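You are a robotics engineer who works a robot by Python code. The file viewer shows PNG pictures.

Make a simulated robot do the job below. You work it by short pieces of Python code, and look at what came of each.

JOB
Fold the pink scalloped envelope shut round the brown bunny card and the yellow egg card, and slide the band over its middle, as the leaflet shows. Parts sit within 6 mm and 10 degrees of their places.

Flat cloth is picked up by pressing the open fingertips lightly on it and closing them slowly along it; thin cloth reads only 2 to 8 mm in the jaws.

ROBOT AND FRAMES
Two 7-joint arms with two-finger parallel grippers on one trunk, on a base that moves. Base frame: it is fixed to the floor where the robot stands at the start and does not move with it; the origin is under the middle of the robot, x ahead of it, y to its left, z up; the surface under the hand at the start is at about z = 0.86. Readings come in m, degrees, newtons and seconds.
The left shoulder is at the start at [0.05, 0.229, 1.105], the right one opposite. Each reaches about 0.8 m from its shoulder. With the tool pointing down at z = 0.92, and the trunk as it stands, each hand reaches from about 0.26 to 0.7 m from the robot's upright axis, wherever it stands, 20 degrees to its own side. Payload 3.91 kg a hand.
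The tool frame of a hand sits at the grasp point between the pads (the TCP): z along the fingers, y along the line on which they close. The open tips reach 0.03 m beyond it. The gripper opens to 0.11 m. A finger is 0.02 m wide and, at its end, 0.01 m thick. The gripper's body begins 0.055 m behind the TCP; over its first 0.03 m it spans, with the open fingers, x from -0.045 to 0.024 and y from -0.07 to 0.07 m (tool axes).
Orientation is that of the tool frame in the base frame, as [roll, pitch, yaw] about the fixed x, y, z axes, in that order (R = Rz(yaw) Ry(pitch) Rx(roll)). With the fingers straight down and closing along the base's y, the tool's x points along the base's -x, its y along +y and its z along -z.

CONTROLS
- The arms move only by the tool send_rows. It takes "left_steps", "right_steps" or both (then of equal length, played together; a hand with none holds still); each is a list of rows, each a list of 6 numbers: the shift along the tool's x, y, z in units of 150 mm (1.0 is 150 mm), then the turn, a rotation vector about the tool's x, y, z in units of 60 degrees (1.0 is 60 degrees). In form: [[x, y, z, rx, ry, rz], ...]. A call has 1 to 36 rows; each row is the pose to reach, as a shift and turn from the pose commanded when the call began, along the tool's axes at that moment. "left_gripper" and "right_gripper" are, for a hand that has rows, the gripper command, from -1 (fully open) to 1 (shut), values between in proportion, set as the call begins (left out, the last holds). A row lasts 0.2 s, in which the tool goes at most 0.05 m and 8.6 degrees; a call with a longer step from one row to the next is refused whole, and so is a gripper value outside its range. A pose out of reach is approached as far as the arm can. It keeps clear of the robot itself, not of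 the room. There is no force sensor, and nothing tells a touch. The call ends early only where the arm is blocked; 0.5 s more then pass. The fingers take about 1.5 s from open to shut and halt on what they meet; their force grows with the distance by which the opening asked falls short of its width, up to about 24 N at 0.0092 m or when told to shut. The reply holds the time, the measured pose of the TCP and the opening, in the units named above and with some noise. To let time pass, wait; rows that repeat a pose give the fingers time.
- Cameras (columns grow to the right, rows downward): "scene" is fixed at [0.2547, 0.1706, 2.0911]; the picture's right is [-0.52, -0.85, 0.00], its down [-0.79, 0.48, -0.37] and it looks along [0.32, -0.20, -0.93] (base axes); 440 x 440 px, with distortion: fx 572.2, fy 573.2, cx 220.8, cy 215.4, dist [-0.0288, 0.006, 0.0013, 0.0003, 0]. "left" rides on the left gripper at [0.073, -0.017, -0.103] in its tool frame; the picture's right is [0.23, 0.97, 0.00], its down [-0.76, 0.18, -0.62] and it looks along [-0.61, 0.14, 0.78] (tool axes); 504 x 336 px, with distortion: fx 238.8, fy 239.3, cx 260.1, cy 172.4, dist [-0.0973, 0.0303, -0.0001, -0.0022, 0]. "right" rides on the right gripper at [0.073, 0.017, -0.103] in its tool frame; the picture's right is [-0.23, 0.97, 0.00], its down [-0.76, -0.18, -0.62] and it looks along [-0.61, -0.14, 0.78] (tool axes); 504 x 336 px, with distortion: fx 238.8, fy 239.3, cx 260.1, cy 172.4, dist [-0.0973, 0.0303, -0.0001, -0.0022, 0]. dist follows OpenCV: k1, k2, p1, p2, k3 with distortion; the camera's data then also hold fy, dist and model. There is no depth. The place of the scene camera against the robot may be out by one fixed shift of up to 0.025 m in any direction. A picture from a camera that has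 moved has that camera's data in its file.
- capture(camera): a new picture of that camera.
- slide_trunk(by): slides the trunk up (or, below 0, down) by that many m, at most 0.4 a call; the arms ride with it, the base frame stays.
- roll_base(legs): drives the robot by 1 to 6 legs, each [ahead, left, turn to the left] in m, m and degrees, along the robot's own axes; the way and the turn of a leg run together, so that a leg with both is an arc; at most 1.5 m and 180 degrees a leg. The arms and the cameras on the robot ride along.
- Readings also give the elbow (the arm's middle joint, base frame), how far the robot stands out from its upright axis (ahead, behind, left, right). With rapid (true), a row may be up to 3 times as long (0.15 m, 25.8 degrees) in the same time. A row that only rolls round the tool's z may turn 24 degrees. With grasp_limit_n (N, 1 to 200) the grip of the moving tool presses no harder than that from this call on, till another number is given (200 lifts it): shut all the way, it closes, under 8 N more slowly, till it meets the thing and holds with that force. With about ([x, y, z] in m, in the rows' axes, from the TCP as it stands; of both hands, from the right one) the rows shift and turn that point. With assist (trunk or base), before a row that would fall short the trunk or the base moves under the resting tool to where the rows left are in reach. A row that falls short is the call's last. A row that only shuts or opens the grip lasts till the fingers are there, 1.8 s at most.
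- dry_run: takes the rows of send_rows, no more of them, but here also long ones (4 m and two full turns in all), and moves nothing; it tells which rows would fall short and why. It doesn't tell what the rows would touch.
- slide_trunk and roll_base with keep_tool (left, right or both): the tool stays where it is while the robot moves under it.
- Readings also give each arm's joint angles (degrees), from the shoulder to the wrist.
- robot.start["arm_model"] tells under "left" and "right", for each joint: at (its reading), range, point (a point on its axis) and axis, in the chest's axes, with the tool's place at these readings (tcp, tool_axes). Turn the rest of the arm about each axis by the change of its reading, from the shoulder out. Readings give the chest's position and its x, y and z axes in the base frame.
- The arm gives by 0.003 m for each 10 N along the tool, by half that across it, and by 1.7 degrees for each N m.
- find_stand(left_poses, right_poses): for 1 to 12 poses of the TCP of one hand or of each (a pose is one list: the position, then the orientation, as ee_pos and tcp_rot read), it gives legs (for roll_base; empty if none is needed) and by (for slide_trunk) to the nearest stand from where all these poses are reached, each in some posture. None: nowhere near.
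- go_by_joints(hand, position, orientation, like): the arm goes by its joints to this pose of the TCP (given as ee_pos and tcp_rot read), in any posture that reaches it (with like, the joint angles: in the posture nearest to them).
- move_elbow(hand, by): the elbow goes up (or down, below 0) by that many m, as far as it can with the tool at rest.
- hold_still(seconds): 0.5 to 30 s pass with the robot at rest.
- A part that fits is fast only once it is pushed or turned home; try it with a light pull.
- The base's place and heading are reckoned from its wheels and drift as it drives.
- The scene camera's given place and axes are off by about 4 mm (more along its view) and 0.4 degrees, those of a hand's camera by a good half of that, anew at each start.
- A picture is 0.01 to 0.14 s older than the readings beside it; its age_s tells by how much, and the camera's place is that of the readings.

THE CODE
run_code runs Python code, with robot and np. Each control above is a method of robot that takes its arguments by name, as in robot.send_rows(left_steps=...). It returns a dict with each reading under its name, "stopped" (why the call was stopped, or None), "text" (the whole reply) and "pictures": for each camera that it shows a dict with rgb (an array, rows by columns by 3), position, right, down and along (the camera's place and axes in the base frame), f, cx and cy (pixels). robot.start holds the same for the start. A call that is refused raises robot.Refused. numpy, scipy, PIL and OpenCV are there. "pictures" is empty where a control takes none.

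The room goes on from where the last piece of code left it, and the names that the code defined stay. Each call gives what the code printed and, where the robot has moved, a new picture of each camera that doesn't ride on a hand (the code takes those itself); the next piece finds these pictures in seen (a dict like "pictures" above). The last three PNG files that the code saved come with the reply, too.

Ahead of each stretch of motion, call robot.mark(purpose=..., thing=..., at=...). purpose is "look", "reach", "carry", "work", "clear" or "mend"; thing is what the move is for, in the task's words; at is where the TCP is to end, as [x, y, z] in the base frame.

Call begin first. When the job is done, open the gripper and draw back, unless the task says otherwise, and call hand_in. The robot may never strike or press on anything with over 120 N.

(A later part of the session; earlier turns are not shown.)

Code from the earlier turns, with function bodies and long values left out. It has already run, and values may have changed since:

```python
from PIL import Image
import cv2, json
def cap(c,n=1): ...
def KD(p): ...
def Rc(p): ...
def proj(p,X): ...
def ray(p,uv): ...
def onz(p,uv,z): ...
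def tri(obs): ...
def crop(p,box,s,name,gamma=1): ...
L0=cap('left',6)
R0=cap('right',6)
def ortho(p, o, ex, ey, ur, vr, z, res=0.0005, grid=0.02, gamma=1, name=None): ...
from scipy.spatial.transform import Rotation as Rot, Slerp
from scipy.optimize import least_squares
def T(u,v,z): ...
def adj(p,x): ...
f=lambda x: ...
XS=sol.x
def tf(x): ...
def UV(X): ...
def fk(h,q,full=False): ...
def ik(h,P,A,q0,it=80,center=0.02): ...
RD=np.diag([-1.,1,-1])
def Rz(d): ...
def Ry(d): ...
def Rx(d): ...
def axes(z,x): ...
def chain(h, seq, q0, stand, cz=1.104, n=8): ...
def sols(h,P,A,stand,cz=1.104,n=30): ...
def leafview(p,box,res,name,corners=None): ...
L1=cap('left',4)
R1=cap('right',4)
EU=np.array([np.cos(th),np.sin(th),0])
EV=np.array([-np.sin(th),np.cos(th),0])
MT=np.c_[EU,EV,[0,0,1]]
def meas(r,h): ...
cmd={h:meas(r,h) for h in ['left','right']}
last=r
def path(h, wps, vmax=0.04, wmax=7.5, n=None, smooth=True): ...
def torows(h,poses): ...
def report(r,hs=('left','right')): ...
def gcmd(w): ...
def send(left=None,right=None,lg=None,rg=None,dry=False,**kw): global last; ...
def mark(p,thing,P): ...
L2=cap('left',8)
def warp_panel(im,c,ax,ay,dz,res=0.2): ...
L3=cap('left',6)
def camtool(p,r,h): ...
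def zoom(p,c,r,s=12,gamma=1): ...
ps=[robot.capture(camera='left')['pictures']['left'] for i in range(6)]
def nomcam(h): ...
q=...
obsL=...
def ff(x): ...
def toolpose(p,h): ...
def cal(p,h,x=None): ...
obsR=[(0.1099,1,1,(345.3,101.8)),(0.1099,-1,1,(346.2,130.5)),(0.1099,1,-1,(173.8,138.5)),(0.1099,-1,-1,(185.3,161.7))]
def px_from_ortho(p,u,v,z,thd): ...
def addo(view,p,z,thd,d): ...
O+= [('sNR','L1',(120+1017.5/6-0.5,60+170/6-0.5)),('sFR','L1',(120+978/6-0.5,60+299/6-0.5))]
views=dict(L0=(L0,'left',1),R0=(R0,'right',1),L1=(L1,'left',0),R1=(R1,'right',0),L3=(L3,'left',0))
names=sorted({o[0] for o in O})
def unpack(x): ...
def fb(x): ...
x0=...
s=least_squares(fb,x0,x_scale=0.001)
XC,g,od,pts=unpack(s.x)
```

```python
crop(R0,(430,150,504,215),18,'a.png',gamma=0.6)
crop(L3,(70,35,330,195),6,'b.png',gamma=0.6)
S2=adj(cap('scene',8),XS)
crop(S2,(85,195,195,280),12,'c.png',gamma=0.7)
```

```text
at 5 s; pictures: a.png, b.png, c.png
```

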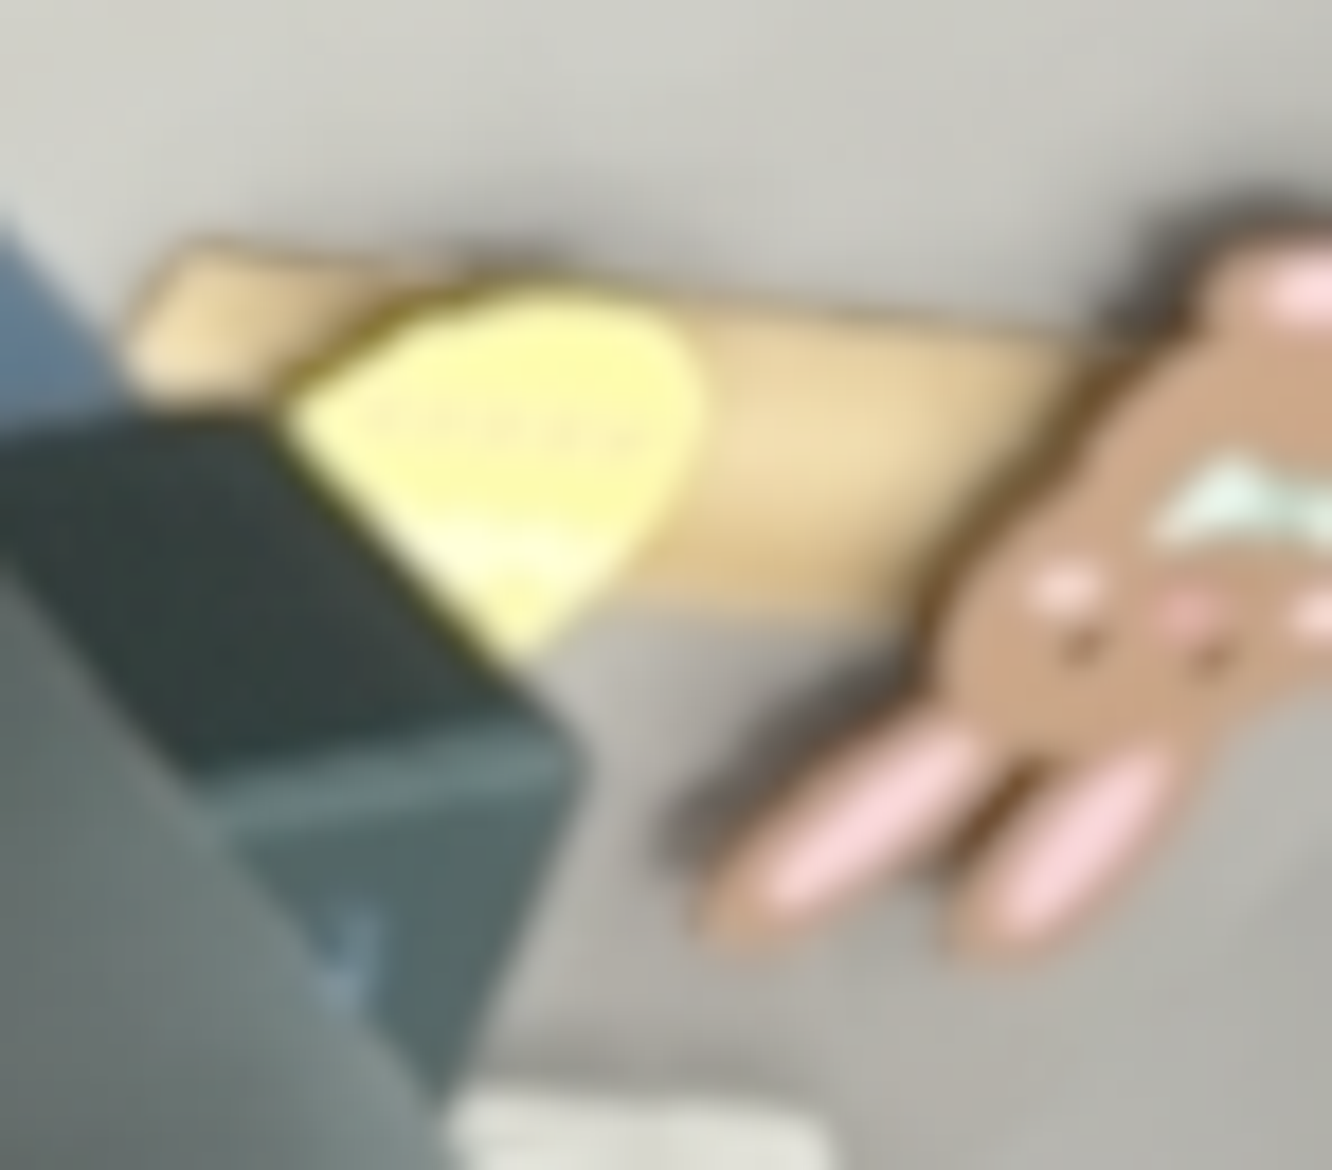

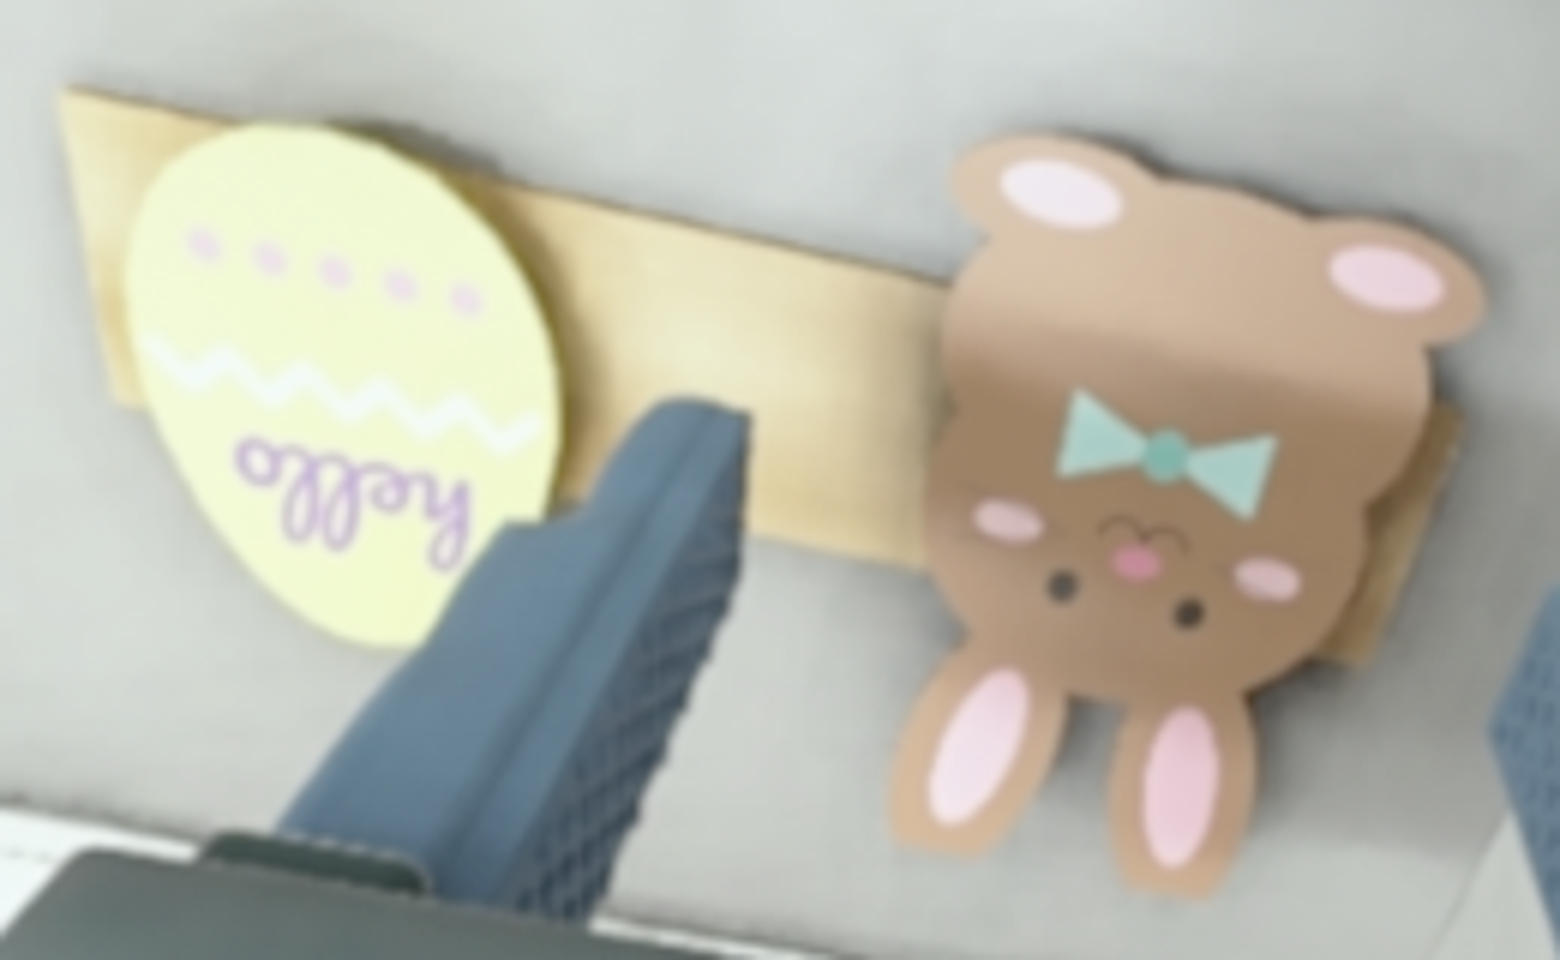

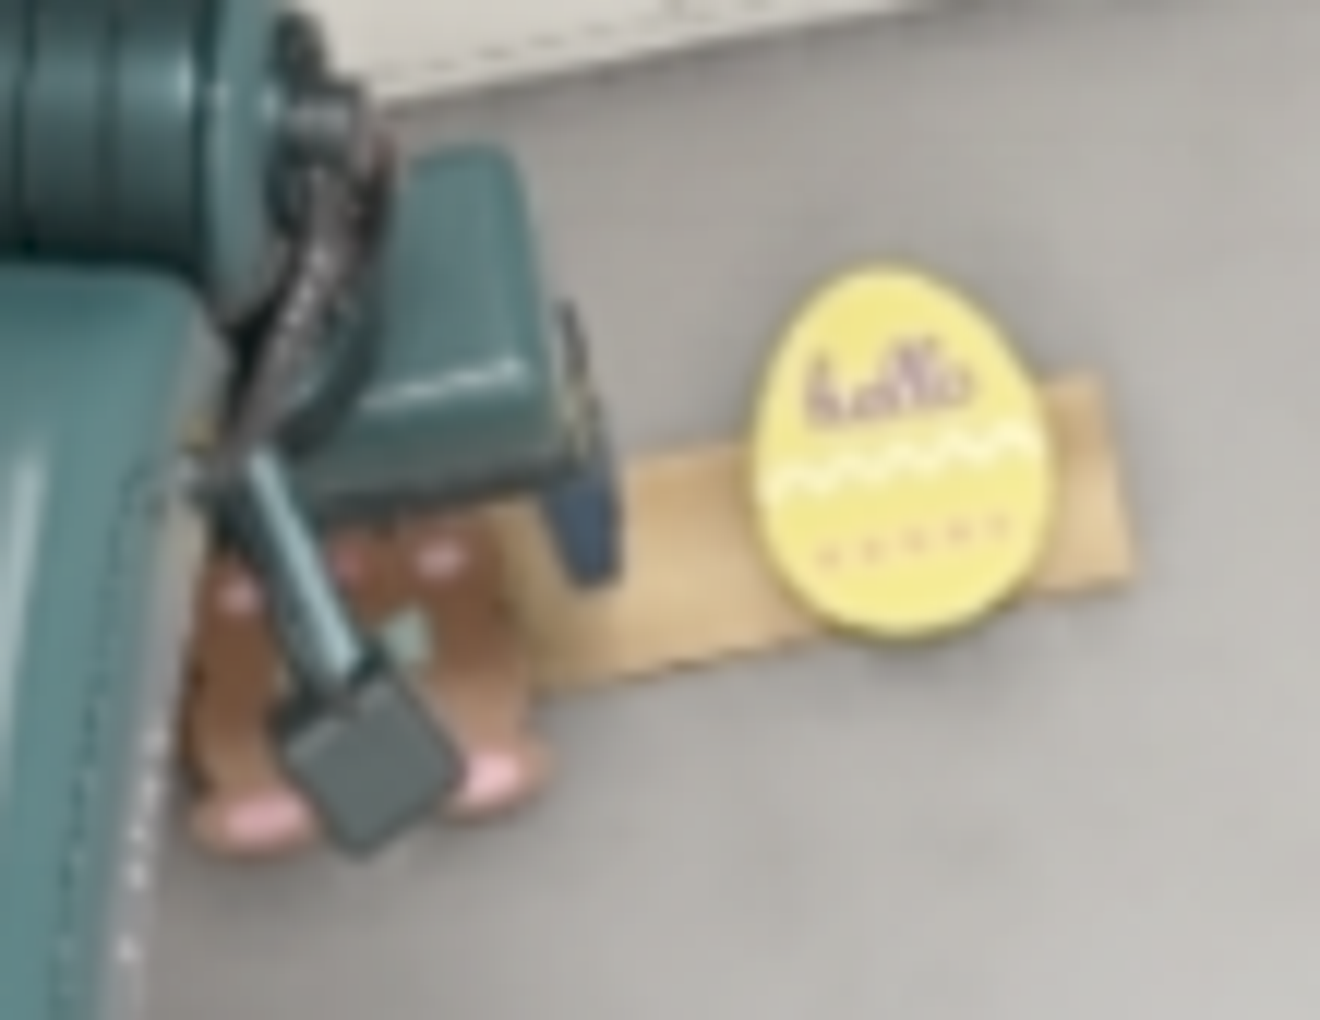

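```python
def look(h,n=4): return cal(cap(h,n),h)
def tp(h,p=None):
    p=p or robot.capture(camera=h)['pictures'][h]
    P,A=toolpose(p,h); return MT.T@P,MT.T@A
def dev(h):
    P,A=tp(h); print(h,'true',(P*1e3).round(2),'dev',((P-cmd[h][0])*1e3).round(2),'rot',np.degrees(Rot.from_matrix(A@cmd[h][1].T).as_rotvec()).round(2)); return P,A
L0c,R0c,L1c,R1c,L3c=cal(L0,'left'),cal(R0,'right'),cal(L1,'left'),cal(R1,'right'),cal(L3,'left')
P=(0.6285,0.3888,0.8957)
r=send(left=path('left',[((0.6285,0.3888,0.915),RD),(P,RD,0.012)]))
dev('left')
L4=look('left'); crop(L4,(0,0,504,336),3,'a.png')
ortho(L4,[0,0],EU,EV,(0.57,0.73),(0.24,0.44),0.8706,res=0.0002,grid=0.01,name='b.png');
```

```text
left uvz [630.2 385.9 896.3] d [ 1.7 -2.9  0.6] drot [-0.2 -0.   0.1] w 0.0819 q [  90.   45.  -94.   59.  -88.   86. -166.]
t 5.7 stopped None chest [0.0495, -0.014, 1.1055]
left true [630.37 386.82 894.96] dev [ 1.87 -1.98 -0.74] rot [-0.1  -0.15  0.16]
at 6 s; pictures: scene, a.png, b.png
```

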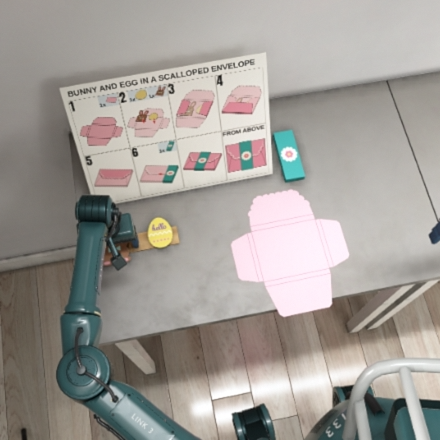

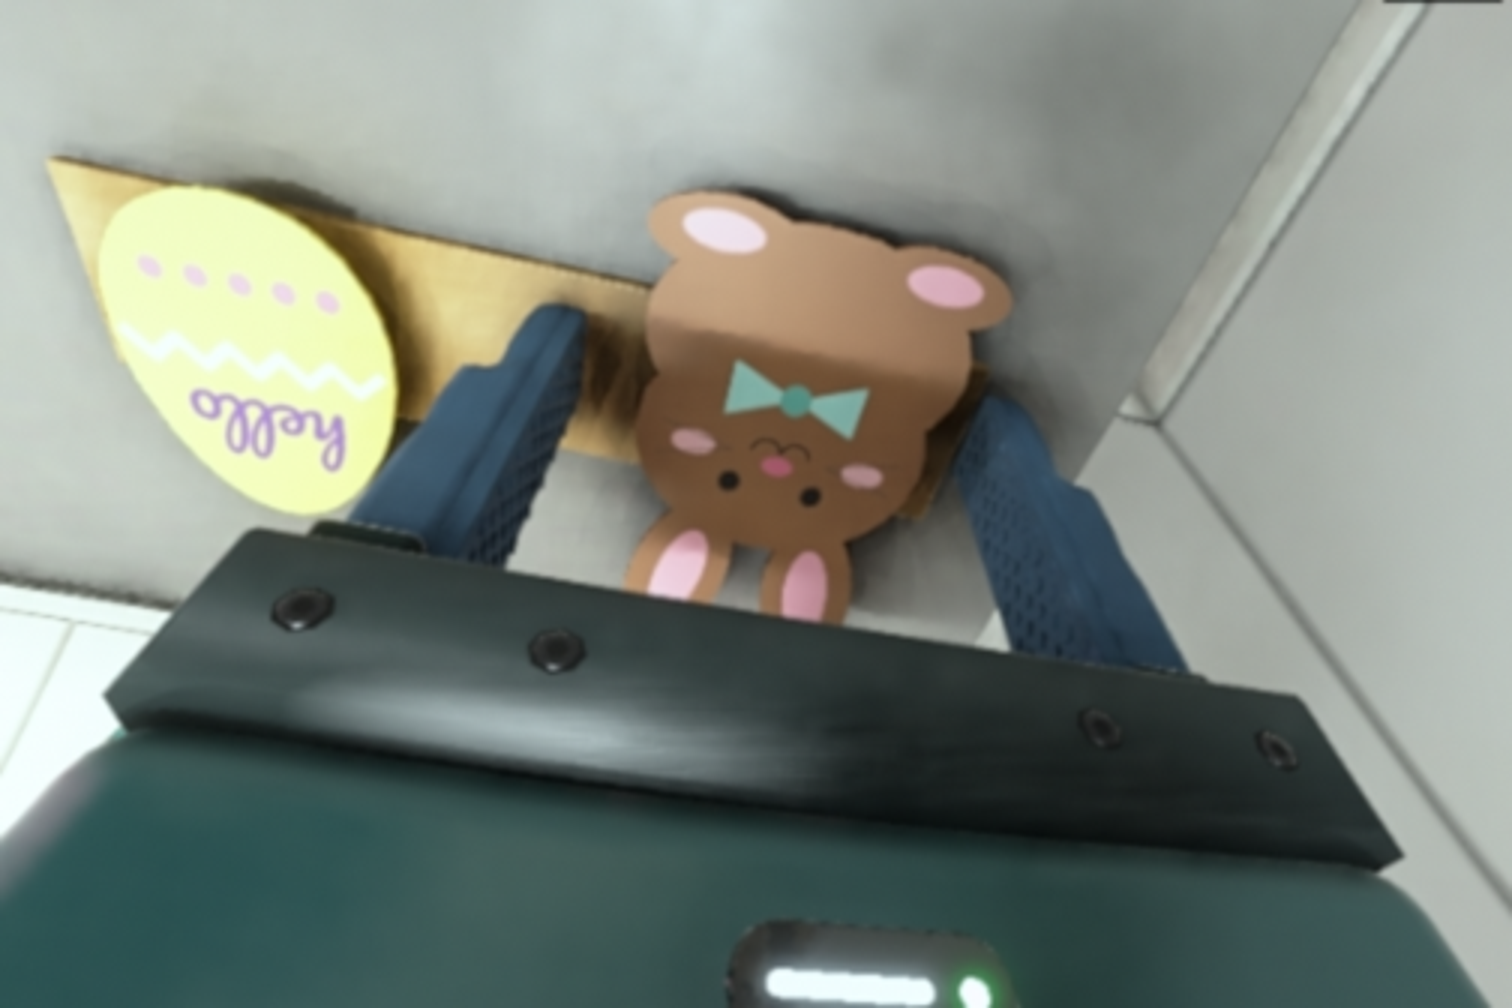

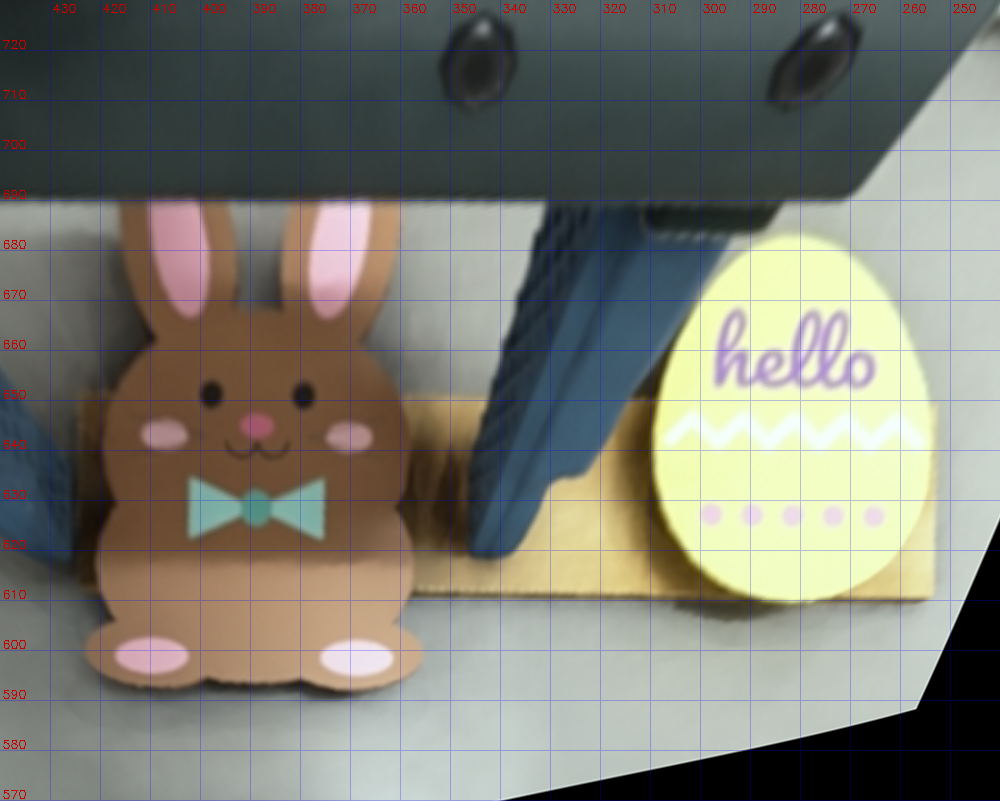

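```python
print(UV(onz(L0c,[[305,157],[440,15]],0.0)).round(3))
print(last['text'])
dev('left');
```

```text
[[ 0.962  1.024  0.   ]
 [-0.03   1.056  0.   ]]
t: 5.7
left_ee_pos: [0.7223, 0.1559, 0.8963]
left_tcp_rot: [-179.8, 0.0, 160.8]
left_grip_width: 0.0819
left_joint angles: [89.6, 44.8, -93.6, 58.6, -88.2, 86.4, -166.3]
left_elbow: [0.4584, 0.3029, 1.1014]
right_ee_pos: [0.3298, -0.4032, 1.1166]
right_tcp_rot: [180.0, 0.0, 160.9]
right_grip_width: 0.1099
right_joint angles: [-19.4, 134.7, 35.2, 105.9, -47.8, 86.0, -144.1]
right_elbow: [0.0344, -0.4757, 1.3149]
left joints allow a turn about the tool's z of: [0.0, -340.0]
trunk travel left (down, up): [-0.325, 0.178]
robot x, y, heading: [0.0455, -0.0104, -19.4]
stands out: [0.625, 0.295, 0.493, 0.516]
chest position: [0.0495, -0.014, 1.1055]
chest axes: [[0.9449, -0.3272, -0.0002], [0.3272, 0.9449, -0.0001], [0.0002, 0.0001, 1.0]]
left true [630.37 386.82 894.96] dev [ 1.87 -1.98 -0.74] rot [-0.1  -0.15  0.16]
at 6 s; pictures: none, as the robot has not moved
```

```python
P=(0.6280,0.3895,0.8962)
r=send(left=[(P,RD)]*5,lg=0.0,grasp_limit_n=8)
dev('left')
L5=look('left'); crop(L5,(120,20,420,220),4,'a.png')
```

```text
left uvz [629.8 386.9 897. ] d [ 1.8 -2.6  0.8] drot [ 0.  -0.3  0.3] w 0.0595 q [  90.   45.  -94.   58.  -88.   86. -166.]
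t 8.4 stopped None chest [0.0493, -0.014, 1.1055]
left true [630.77 389.18 896.34] dev [ 2.77 -0.32  0.14] rot [-0.06 -0.28  0.16]
at 8 s; pictures: scene, a.png
```

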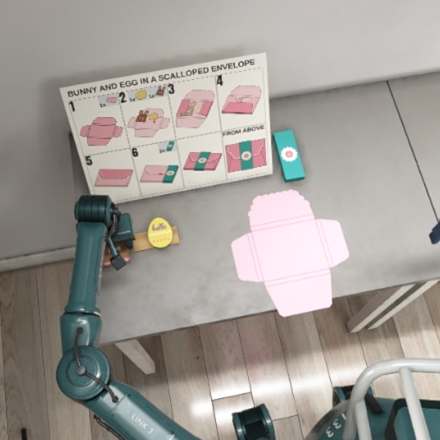

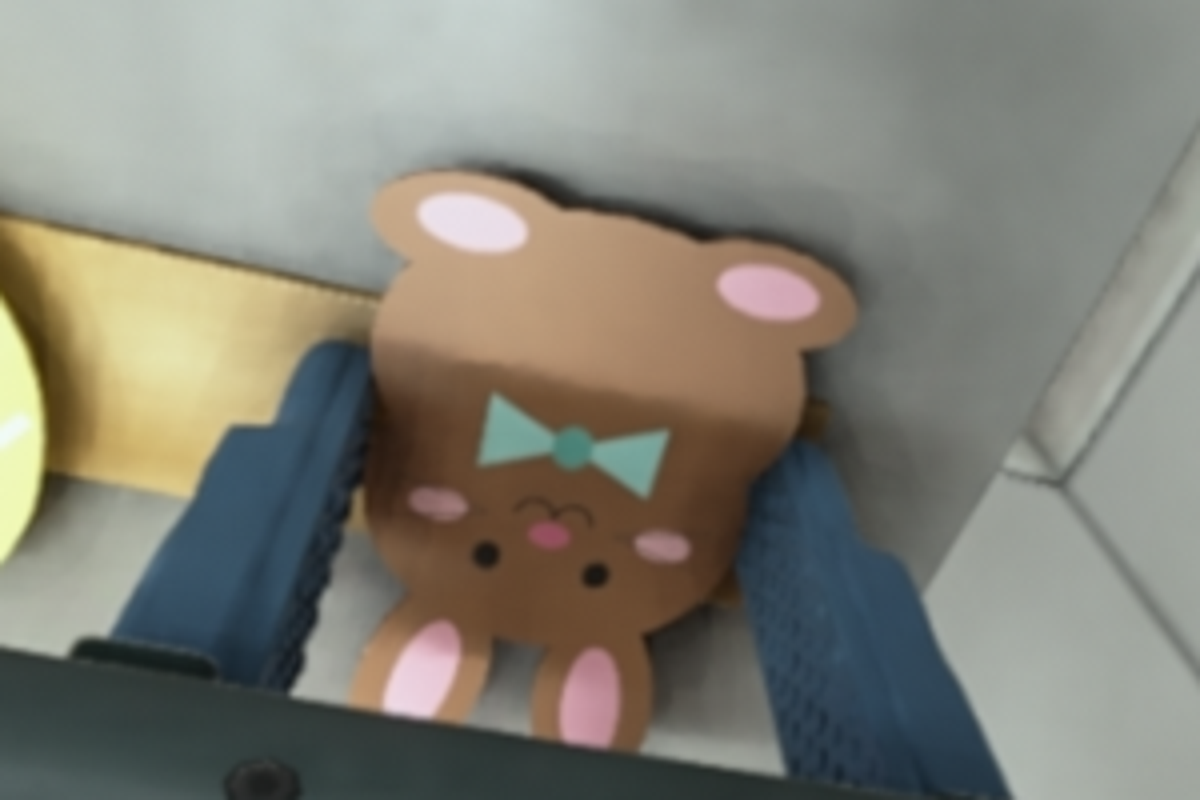

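```python
def spline(h,wps,vmax=0.04,wmax=7.5,rad=0.02):
    # corner-rounded path through wps, evenly timed
    Ps=[cmd[h][0]]+[np.array(w[0],float) for w in wps]; As=[cmd[h][1]]+[w[1] for w in wps]
    dense=[];
    for i in range(len(wps)):
        sl=Slerp([0,1],Rot.from_matrix([As[i],As[i+1]])); v=wps[i][2] if len(wps[i])>2 else vmax
        c=max(np.linalg.norm(Ps[i+1]-Ps[i])/v,np.degrees(Rot.from_matrix(As[i+1]@As[i].T).magnitude())/wmax,0.05)
        k=max(1,int(round(c*20)))
        for s in np.arange(k)/k: dense.append((Ps[i]+(Ps[i+1]-Ps[i])*s,sl(s).as_matrix()))
    dense.append((Ps[-1],As[-1]))
    PP=np.array([d[0] for d in dense]); pad=10
    PPp=np.r_[[PP[0]]*pad,PP,[PP[-1]]*pad]
    n=int(np.ceil((len(dense)-1)/20)); out=[]
    for j in range(1,n+1):
        i=int(round(j*(len(dense)-1)/n))
        out.append((PPp[i:i+2*pad+1].mean(0) if j<n else Ps[-1],dense[i][1]))
    return out
mark('carry','brown bunny card',(0.5317,0.037,0.886))
P=(0.5317,0.037,0.905)
pl=spline('left',[((0.625,0.385,0.925),RD,0.02),((0.54,0.07,0.93),RD),(P,RD,0.025)])
r=send(left=pl)
dev('left')
L6=look('left'); crop(L6,(0,0,504,336),3,'a.png')
ortho(L6,[0,0],EU,EV,(0.46,0.64),(-0.14,0.15),0.8568,res=0.0002,grid=0.01,name='b.png',gamma=1.5);
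R2=look('right'); ortho(R2,[0,0],EU,EV,(0.46,0.64),(-0.14,0.15),0.8568,res=0.0002,grid=0.01,name='c.png',gamma=2);
```

```text
left uvz [531.6  32.5 905. ] d [-0.1 -4.5  0. ] drot [ 0.  -0.3  0.3] w 0.0595 q [  92.   17.  -95.   86.  -88.   86. -112.]
t 11.3 stopped None chest [0.0497, -0.0144, 1.1048]
left true [530.74  34.72 905.63] dev [-0.96 -2.28  0.63] rot [ 0.16 -0.22  0.25]
at 11 s; pictures: scene, a.png, b.png, c.png
```

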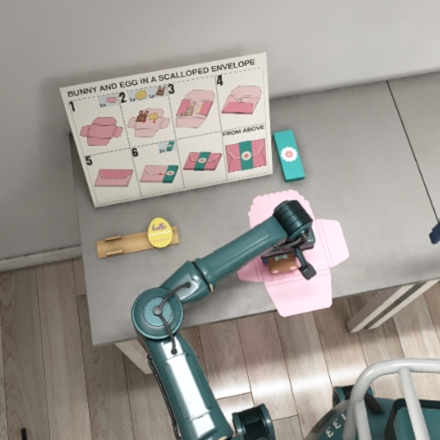

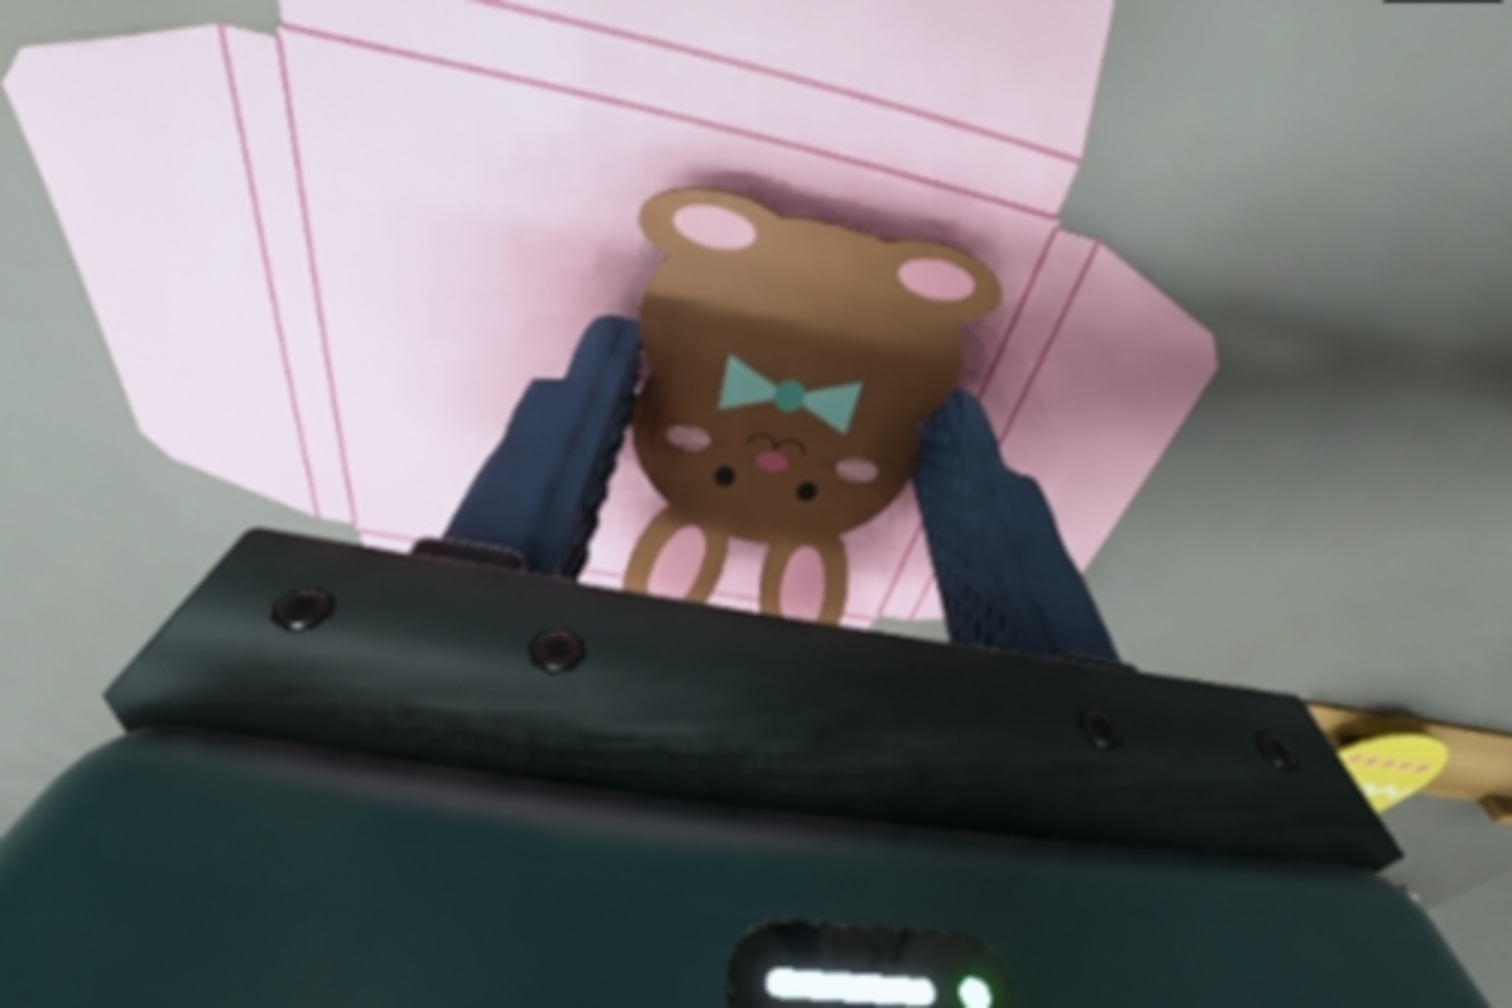

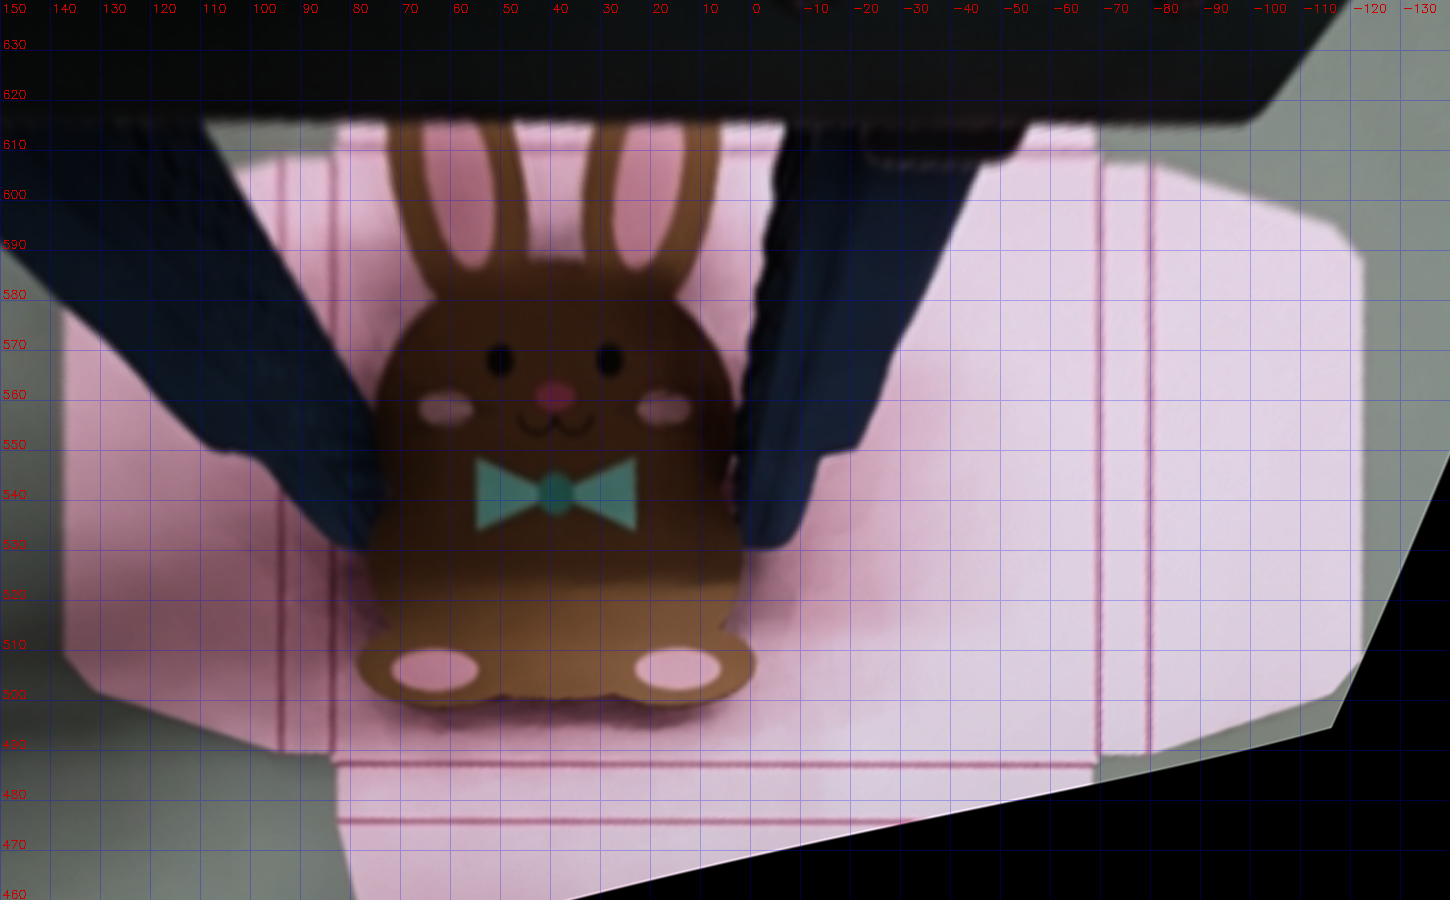

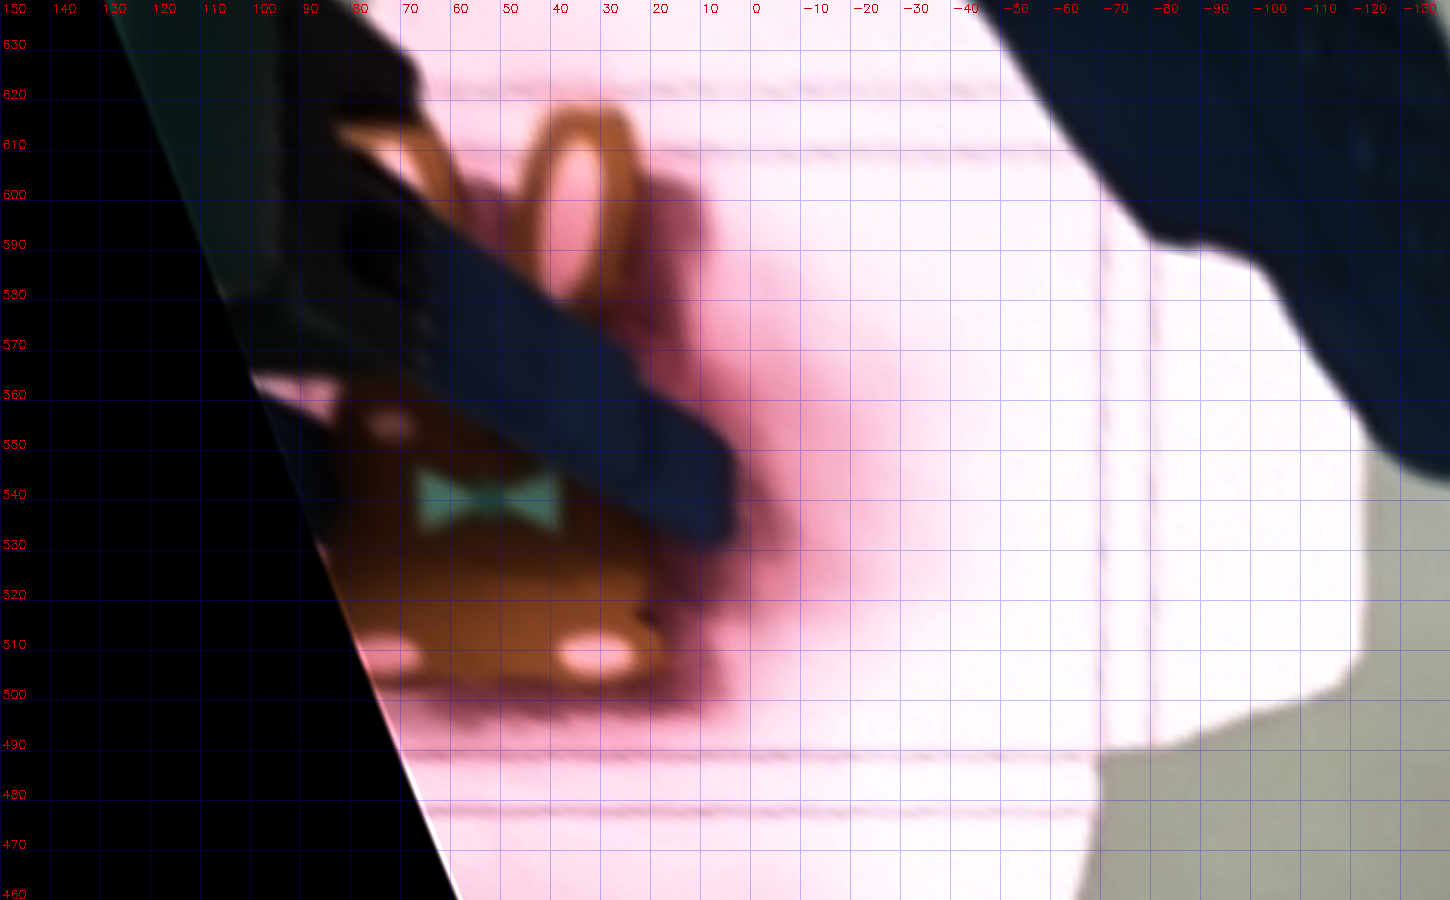

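```python
def uncal(p,h):
    # back from a calibrated picture to the reported camera
    n=adj(nomcam(h),XC[h]); A=Rc(p).T@Rc(n); P=p['position']-A@n['position']; q=dict(p); m=nomcam(h)
    q['position']=P+A@m['position']
    for k in ['right','down','along']: q[k]=A@m[k]
    return q
views['L4']=(uncal(L4,'left'),'left',0); views['L6']=(uncal(L6,'left'),'left',0); views['R2']=(uncal(R2,'right'),'right',0)
addo('L4',L4,0.8706,-19.3,dict(bow=(628.4,388.9),chL=(643.1,407.2),chR=(642.6,370.1),ftL=(598.9,409.7),ftR=(598.3,368.6),dot=(626.8,281.6),nose=(644.8,388.6),sNR=(610.3,253.3)))
addo('L6',L6,0.8568,-19.3,dict(eBL=(487.3,83.4),eBR=(486.9,-69.5),eBRo=(475.4,-68.7),eTR=(609.3,-69.7),eTL=(610.8,83.4),eTRm=(607.2,-80.5),eTm=(608.5,93.9),eLn=(508.7,137.3),hb=(541.2,39),hf=(506.2,14.4)))
O[:]=[o for o in O if not(o[0]=='eBRo' and o[1]=='L6')]
addo('R2',R2,0.8568,-19.3,dict(eBR=(488.7,-70.3),hb=(540,52.3),hf=(509.2,30.6)))
obsL+= [(0.0595,1,-1,None)]*0
names=sorted({o[0] for o in O}); vn=list(views)
def fb2(x):
    n0=18+3*len(names); xc,g,od,pts=unpack(x[:n0]); res=[]
    vx=x[n0:].reshape(-1,6)
    cams={k:adj(cal(views[k][0],views[k][1],xc[views[k][1]]),vx[i]) for i,k in enumerate(vn)}
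    res+=list((vx[:,:3]/0.0008).ravel())+list((vx[:,3:]/np.radians(0.08)).ravel())
    for h,ob in [('left',obsL),('right',obsR)]:
        X=[(sx*g[0],sy*(w/2+g[2]),g[1]) for w,sx,sy,uv in ob]
        res+=list(((proj(adj(nomcam(h),xc[h]),X)-np.array([o[3] for o in ob]))/0.4).ravel())
        res+=list(xc[h][:3]/0.0016)+list(xc[h][3:]/np.radians(0.2))
    res+=[(g[0]-0.01)/0.001,(g[1]-0.03)/0.003,g[2]/0.0005]+list(od/[0.004,0.004,0.5])
    for n,v,uv in O:
        X=pts[n]
        if views[v][2]: X=Rz(od[2])@X+[od[0],od[1],0]
        res+=list((proj(cams[v],X)[0]-uv)/0.35)
    ze=[pts[n][2] for n in names if n[0]=='e']; res+=list((ze-np.mean(ze))/0.0001)
    zb=[pts[n][2] for n in ['bow','chL','chR','ftL','ftR','nose']]; res+=list((zb-np.mean(zb))/0.0002)
    res+=[(pts['sNR'][2]-pts['sFR'][2])/0.0001,(np.linalg.norm(pts['hb']-pts['hf'])-np.linalg.norm(pts['bow']-pts['ftR']))/0.0002]
    return np.array(res)
x0=np.r_[np.zeros(12),0.01,0.03,0,0,0,0,np.concatenate([onz(views[[o for o in O if o[0]==n][0][1]][0],[o for o in O if o[0]==n][0][2],0.865)[0] for n in names]),np.zeros(6*len(vn))]
s=least_squares(fb2,x0,x_scale=0.001); XCn,g,od,pts=unpack(s.x[:18+3*len(names)])
print({k:(v*1e3).round(2) for k,v in XCn.items()},g*1e3,od,np.sqrt(np.mean(s.fun**2)))
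for n in names: print(n,(MT.T@pts[n]*1e3).round(1))
for k,x in zip(vn,s.x[18+3*len(names):].reshape(-1,6)): print(k,(MT.T@x[:3]*1e3).round(1),np.degrees(MT.T@x[3:]).round(2))
crop(adj(cap('scene',6),XS),(85,205,195,275),10,'c.png',gamma=0.8)
```

```text
{'left': array([-2.31,  0.47,  1.21, -2.12,  0.19,  1.68]), 'right': array([ 0.77,  0.54, -1.28, -0.1 , -0.73,  1.18])} [ 9.67382675 30.24988521  0.33046552] [-0.00101786 -0.00159197  0.15902296] 0.46676643978517185
bow [625.6 387.8 873.4]
chL [639.8 405.6 873.4]
chR [639.4 369.5 873.3]
dot [624.7 282.7 872.3]
eBL [486.8  80.6 859.1]
eBR [486.3 -69.  859.1]
eBRo [475.1 -68.3 859.1]
eLf [585.  132.4 859.1]
eLn [507.6 133.  859.1]
eTL [606.3  80.  859.1]
eTLo [618.4  79.4 859.1]
eTR [605.5 -68.9 859.1]
eTRm [603.8 -79.3 859.1]
eTm [604.4  90.1 859.1]
ftL [597.  408.1 873.4]
ftR [596.4 368.2 873.3]
hb [526.9  33.9 882.2]
hf [498.2  13.7 882.2]
nose [641.4 387.6 873.4]
sFR [655.  243.1 860.2]
sNR [613.5 243.8 860.2]
L0 [-0.3  0.2  0.8] [-0.02 -0.01  0.03]
R0 [ 0.3 -0.1  0.2] [ 0.01 -0.03 -0.06]
L1 [0.2 1.4 0.3] [ 0.09 -0.02 -0.05]
R1 [ 0.   0.4 -0.1] [0.01 0.01 0.02]
L3 [-0.4 -0.5 -0.1] [-0.03  0.03 -0.03]
L4 [-0.5 -0.5 -0.6] [0.01 0.01 0.03]
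L6 [ 0.5 -1.1 -0.8] [-0.04  0.01  0.01]
R2 [0.  0.2 0.1] [ 0.02 -0.   -0.  ]
at 11 s; pictures: c.png
```

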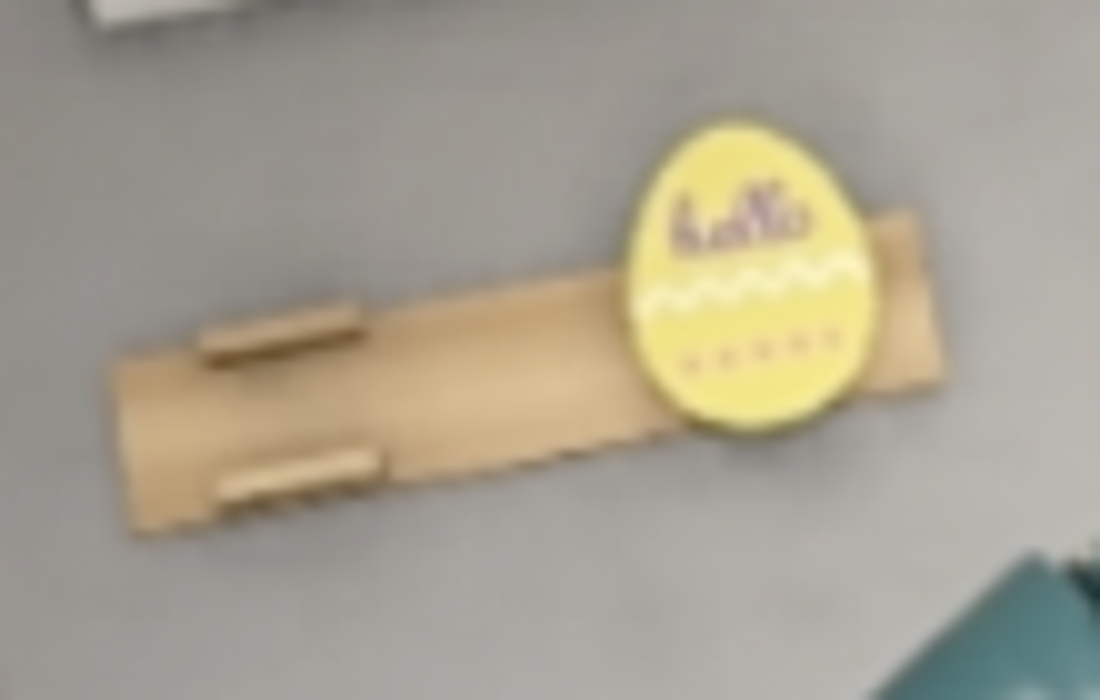

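```python
XC=XCn; TIP=0.0302; ZP=0.8591
def est(h):
    P1,A1=meas(last,h); P2,A2=tp(h)
    return (P1+P2)/2,Rot.from_matrix([A1,A2]).mean().as_matrix()
def resync(h,w=1.0):
    P,A=est(h); P0,A0=cmd[h]
    cmd[h]=(P0+(P-P0)*w,Slerp([0,1],Rot.from_matrix([A0,A]))(w).as_matrix())
resync('left'); print(cmd['left'][0])
P=cmd['left'][0]+[0.0007,0.0045,0]; P[2]=0.8878
r=send(left=path('left',[(P+[0,0,0.005],RD,0.012),(P,RD,0.003)]))
dev('left')
L7=look('left'); ortho(L7,[0,0],EU,EV,(0.46,0.64),(-0.14,0.15),ZP,res=0.0002,grid=0.01,name='b.png',gamma=1.0);
```

```text
[0.53118093 0.03362817 0.90531725]
left uvz [532.3  39.1 891.1] d [0.4 1.  3.3] drot [ 0.   0.1 -0.3] w 0.0595 q [  91.   18.  -96.   86.  -88.   85. -113.]
t 12.2 stopped None chest [0.0493, -0.0142, 1.1049]
left true [532.45  40.37 890.46] dev [0.57 2.24 2.66] rot [ 0.1   0.13 -0.33]
at 12 s; pictures: scene, b.png
```

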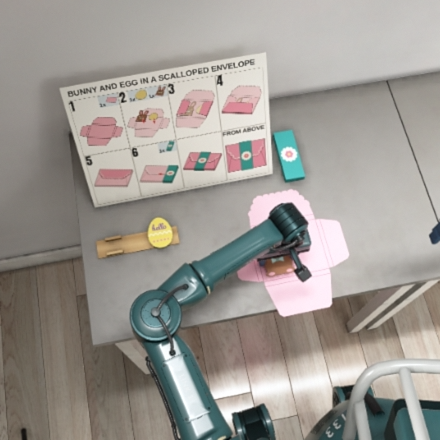

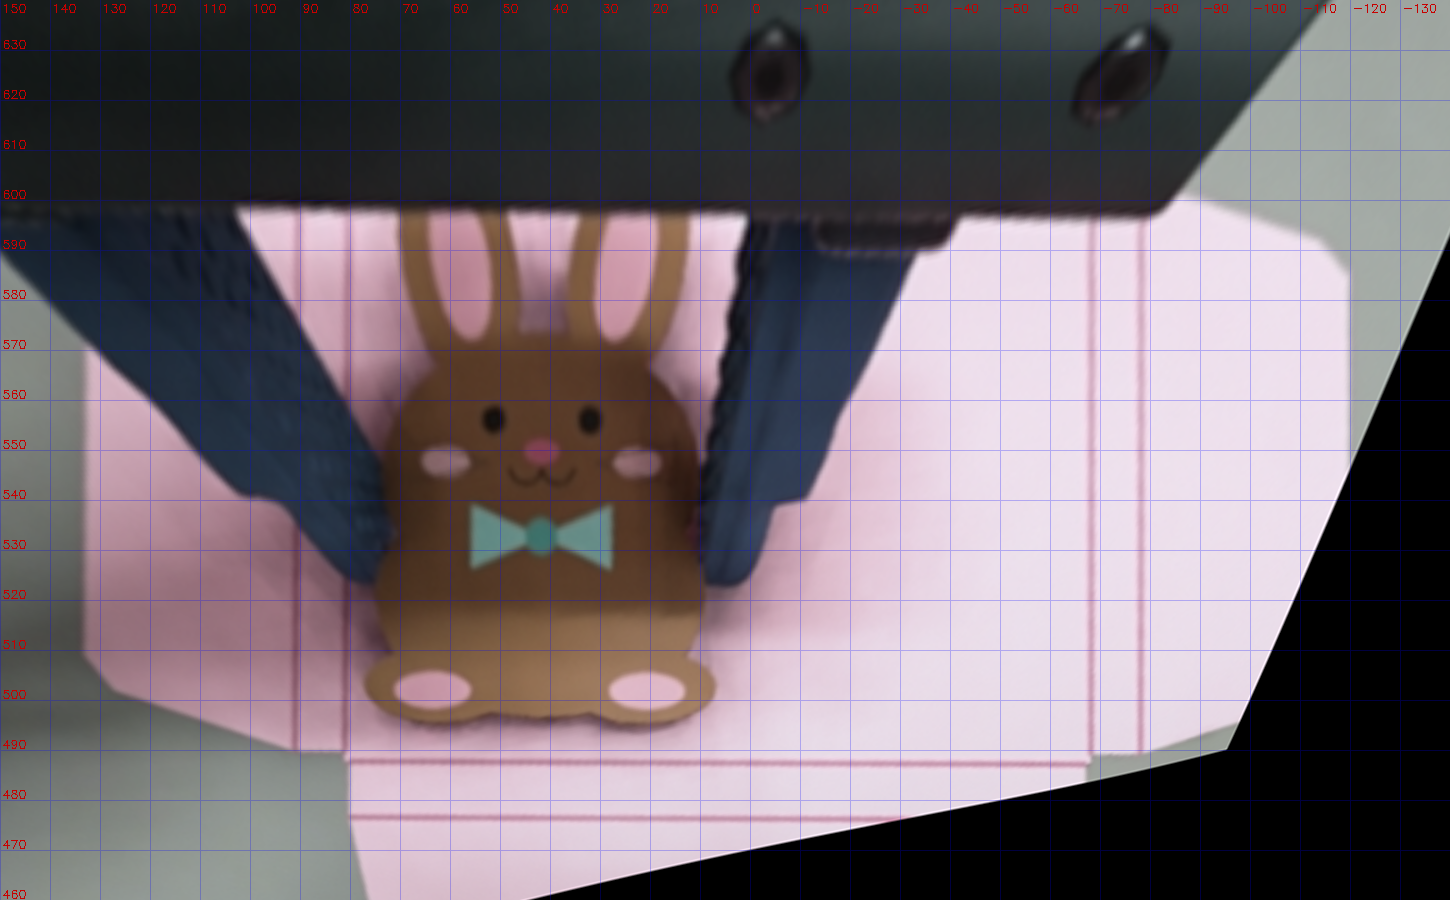

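```python
ZT=0.8907
P=cmd['left'][0].copy(); P[2]=0.8912
mark('clear','brown bunny card',P)
r=send(left=[(P,RD)]*2,lg=0.070)
Pe=np.array([0.6365,0.2815,0.925])
mark('reach','yellow egg card',(0.6365,0.2815,0.899))
r=send(left=spline('left',[(P+[0,0,0.035],RD,0.025),(Pe+[-0.01,-0.02,0.008],RD),(Pe,RD,0.025)]))
dev('left')
L8=look('left'); ortho(L8,[0,0],EU,EV,(0.58,0.70),(0.22,0.35),0.873,res=0.00015,grid=0.01,name='a.png');
R3=look('right'); ortho(R3,[0,0],EU,EV,(0.46,0.64),(-0.14,0.15),ZP+0.002,res=0.0002,grid=0.01,name='c.png',gamma=2);
```

```text
left uvz [532.2  38.9 891.2] d [0.3 0.7 0. ] drot [ 0.  -0.  -0.4] w 0.0706 q [  91.   18.  -96.   86.  -88.   85. -113.]
t 12.7 stopped None chest [0.0497, -0.0145, 1.1047]
left uvz [638.8 283.  922.7] d [ 2.3  1.5 -2.3] drot [-0.1  0.1 -0.3] w 0.0706 q [  92.   36.  -93.   62.  -87.   90. -154.]
t 15.0 stopped None chest [0.0497, -0.0144, 1.1048]
left true [639.11 283.96 923.93] dev [ 2.61  2.46 -1.07] rot [-0.1   0.19 -0.36]
at 15 s; pictures: scene, a.png, c.png
```

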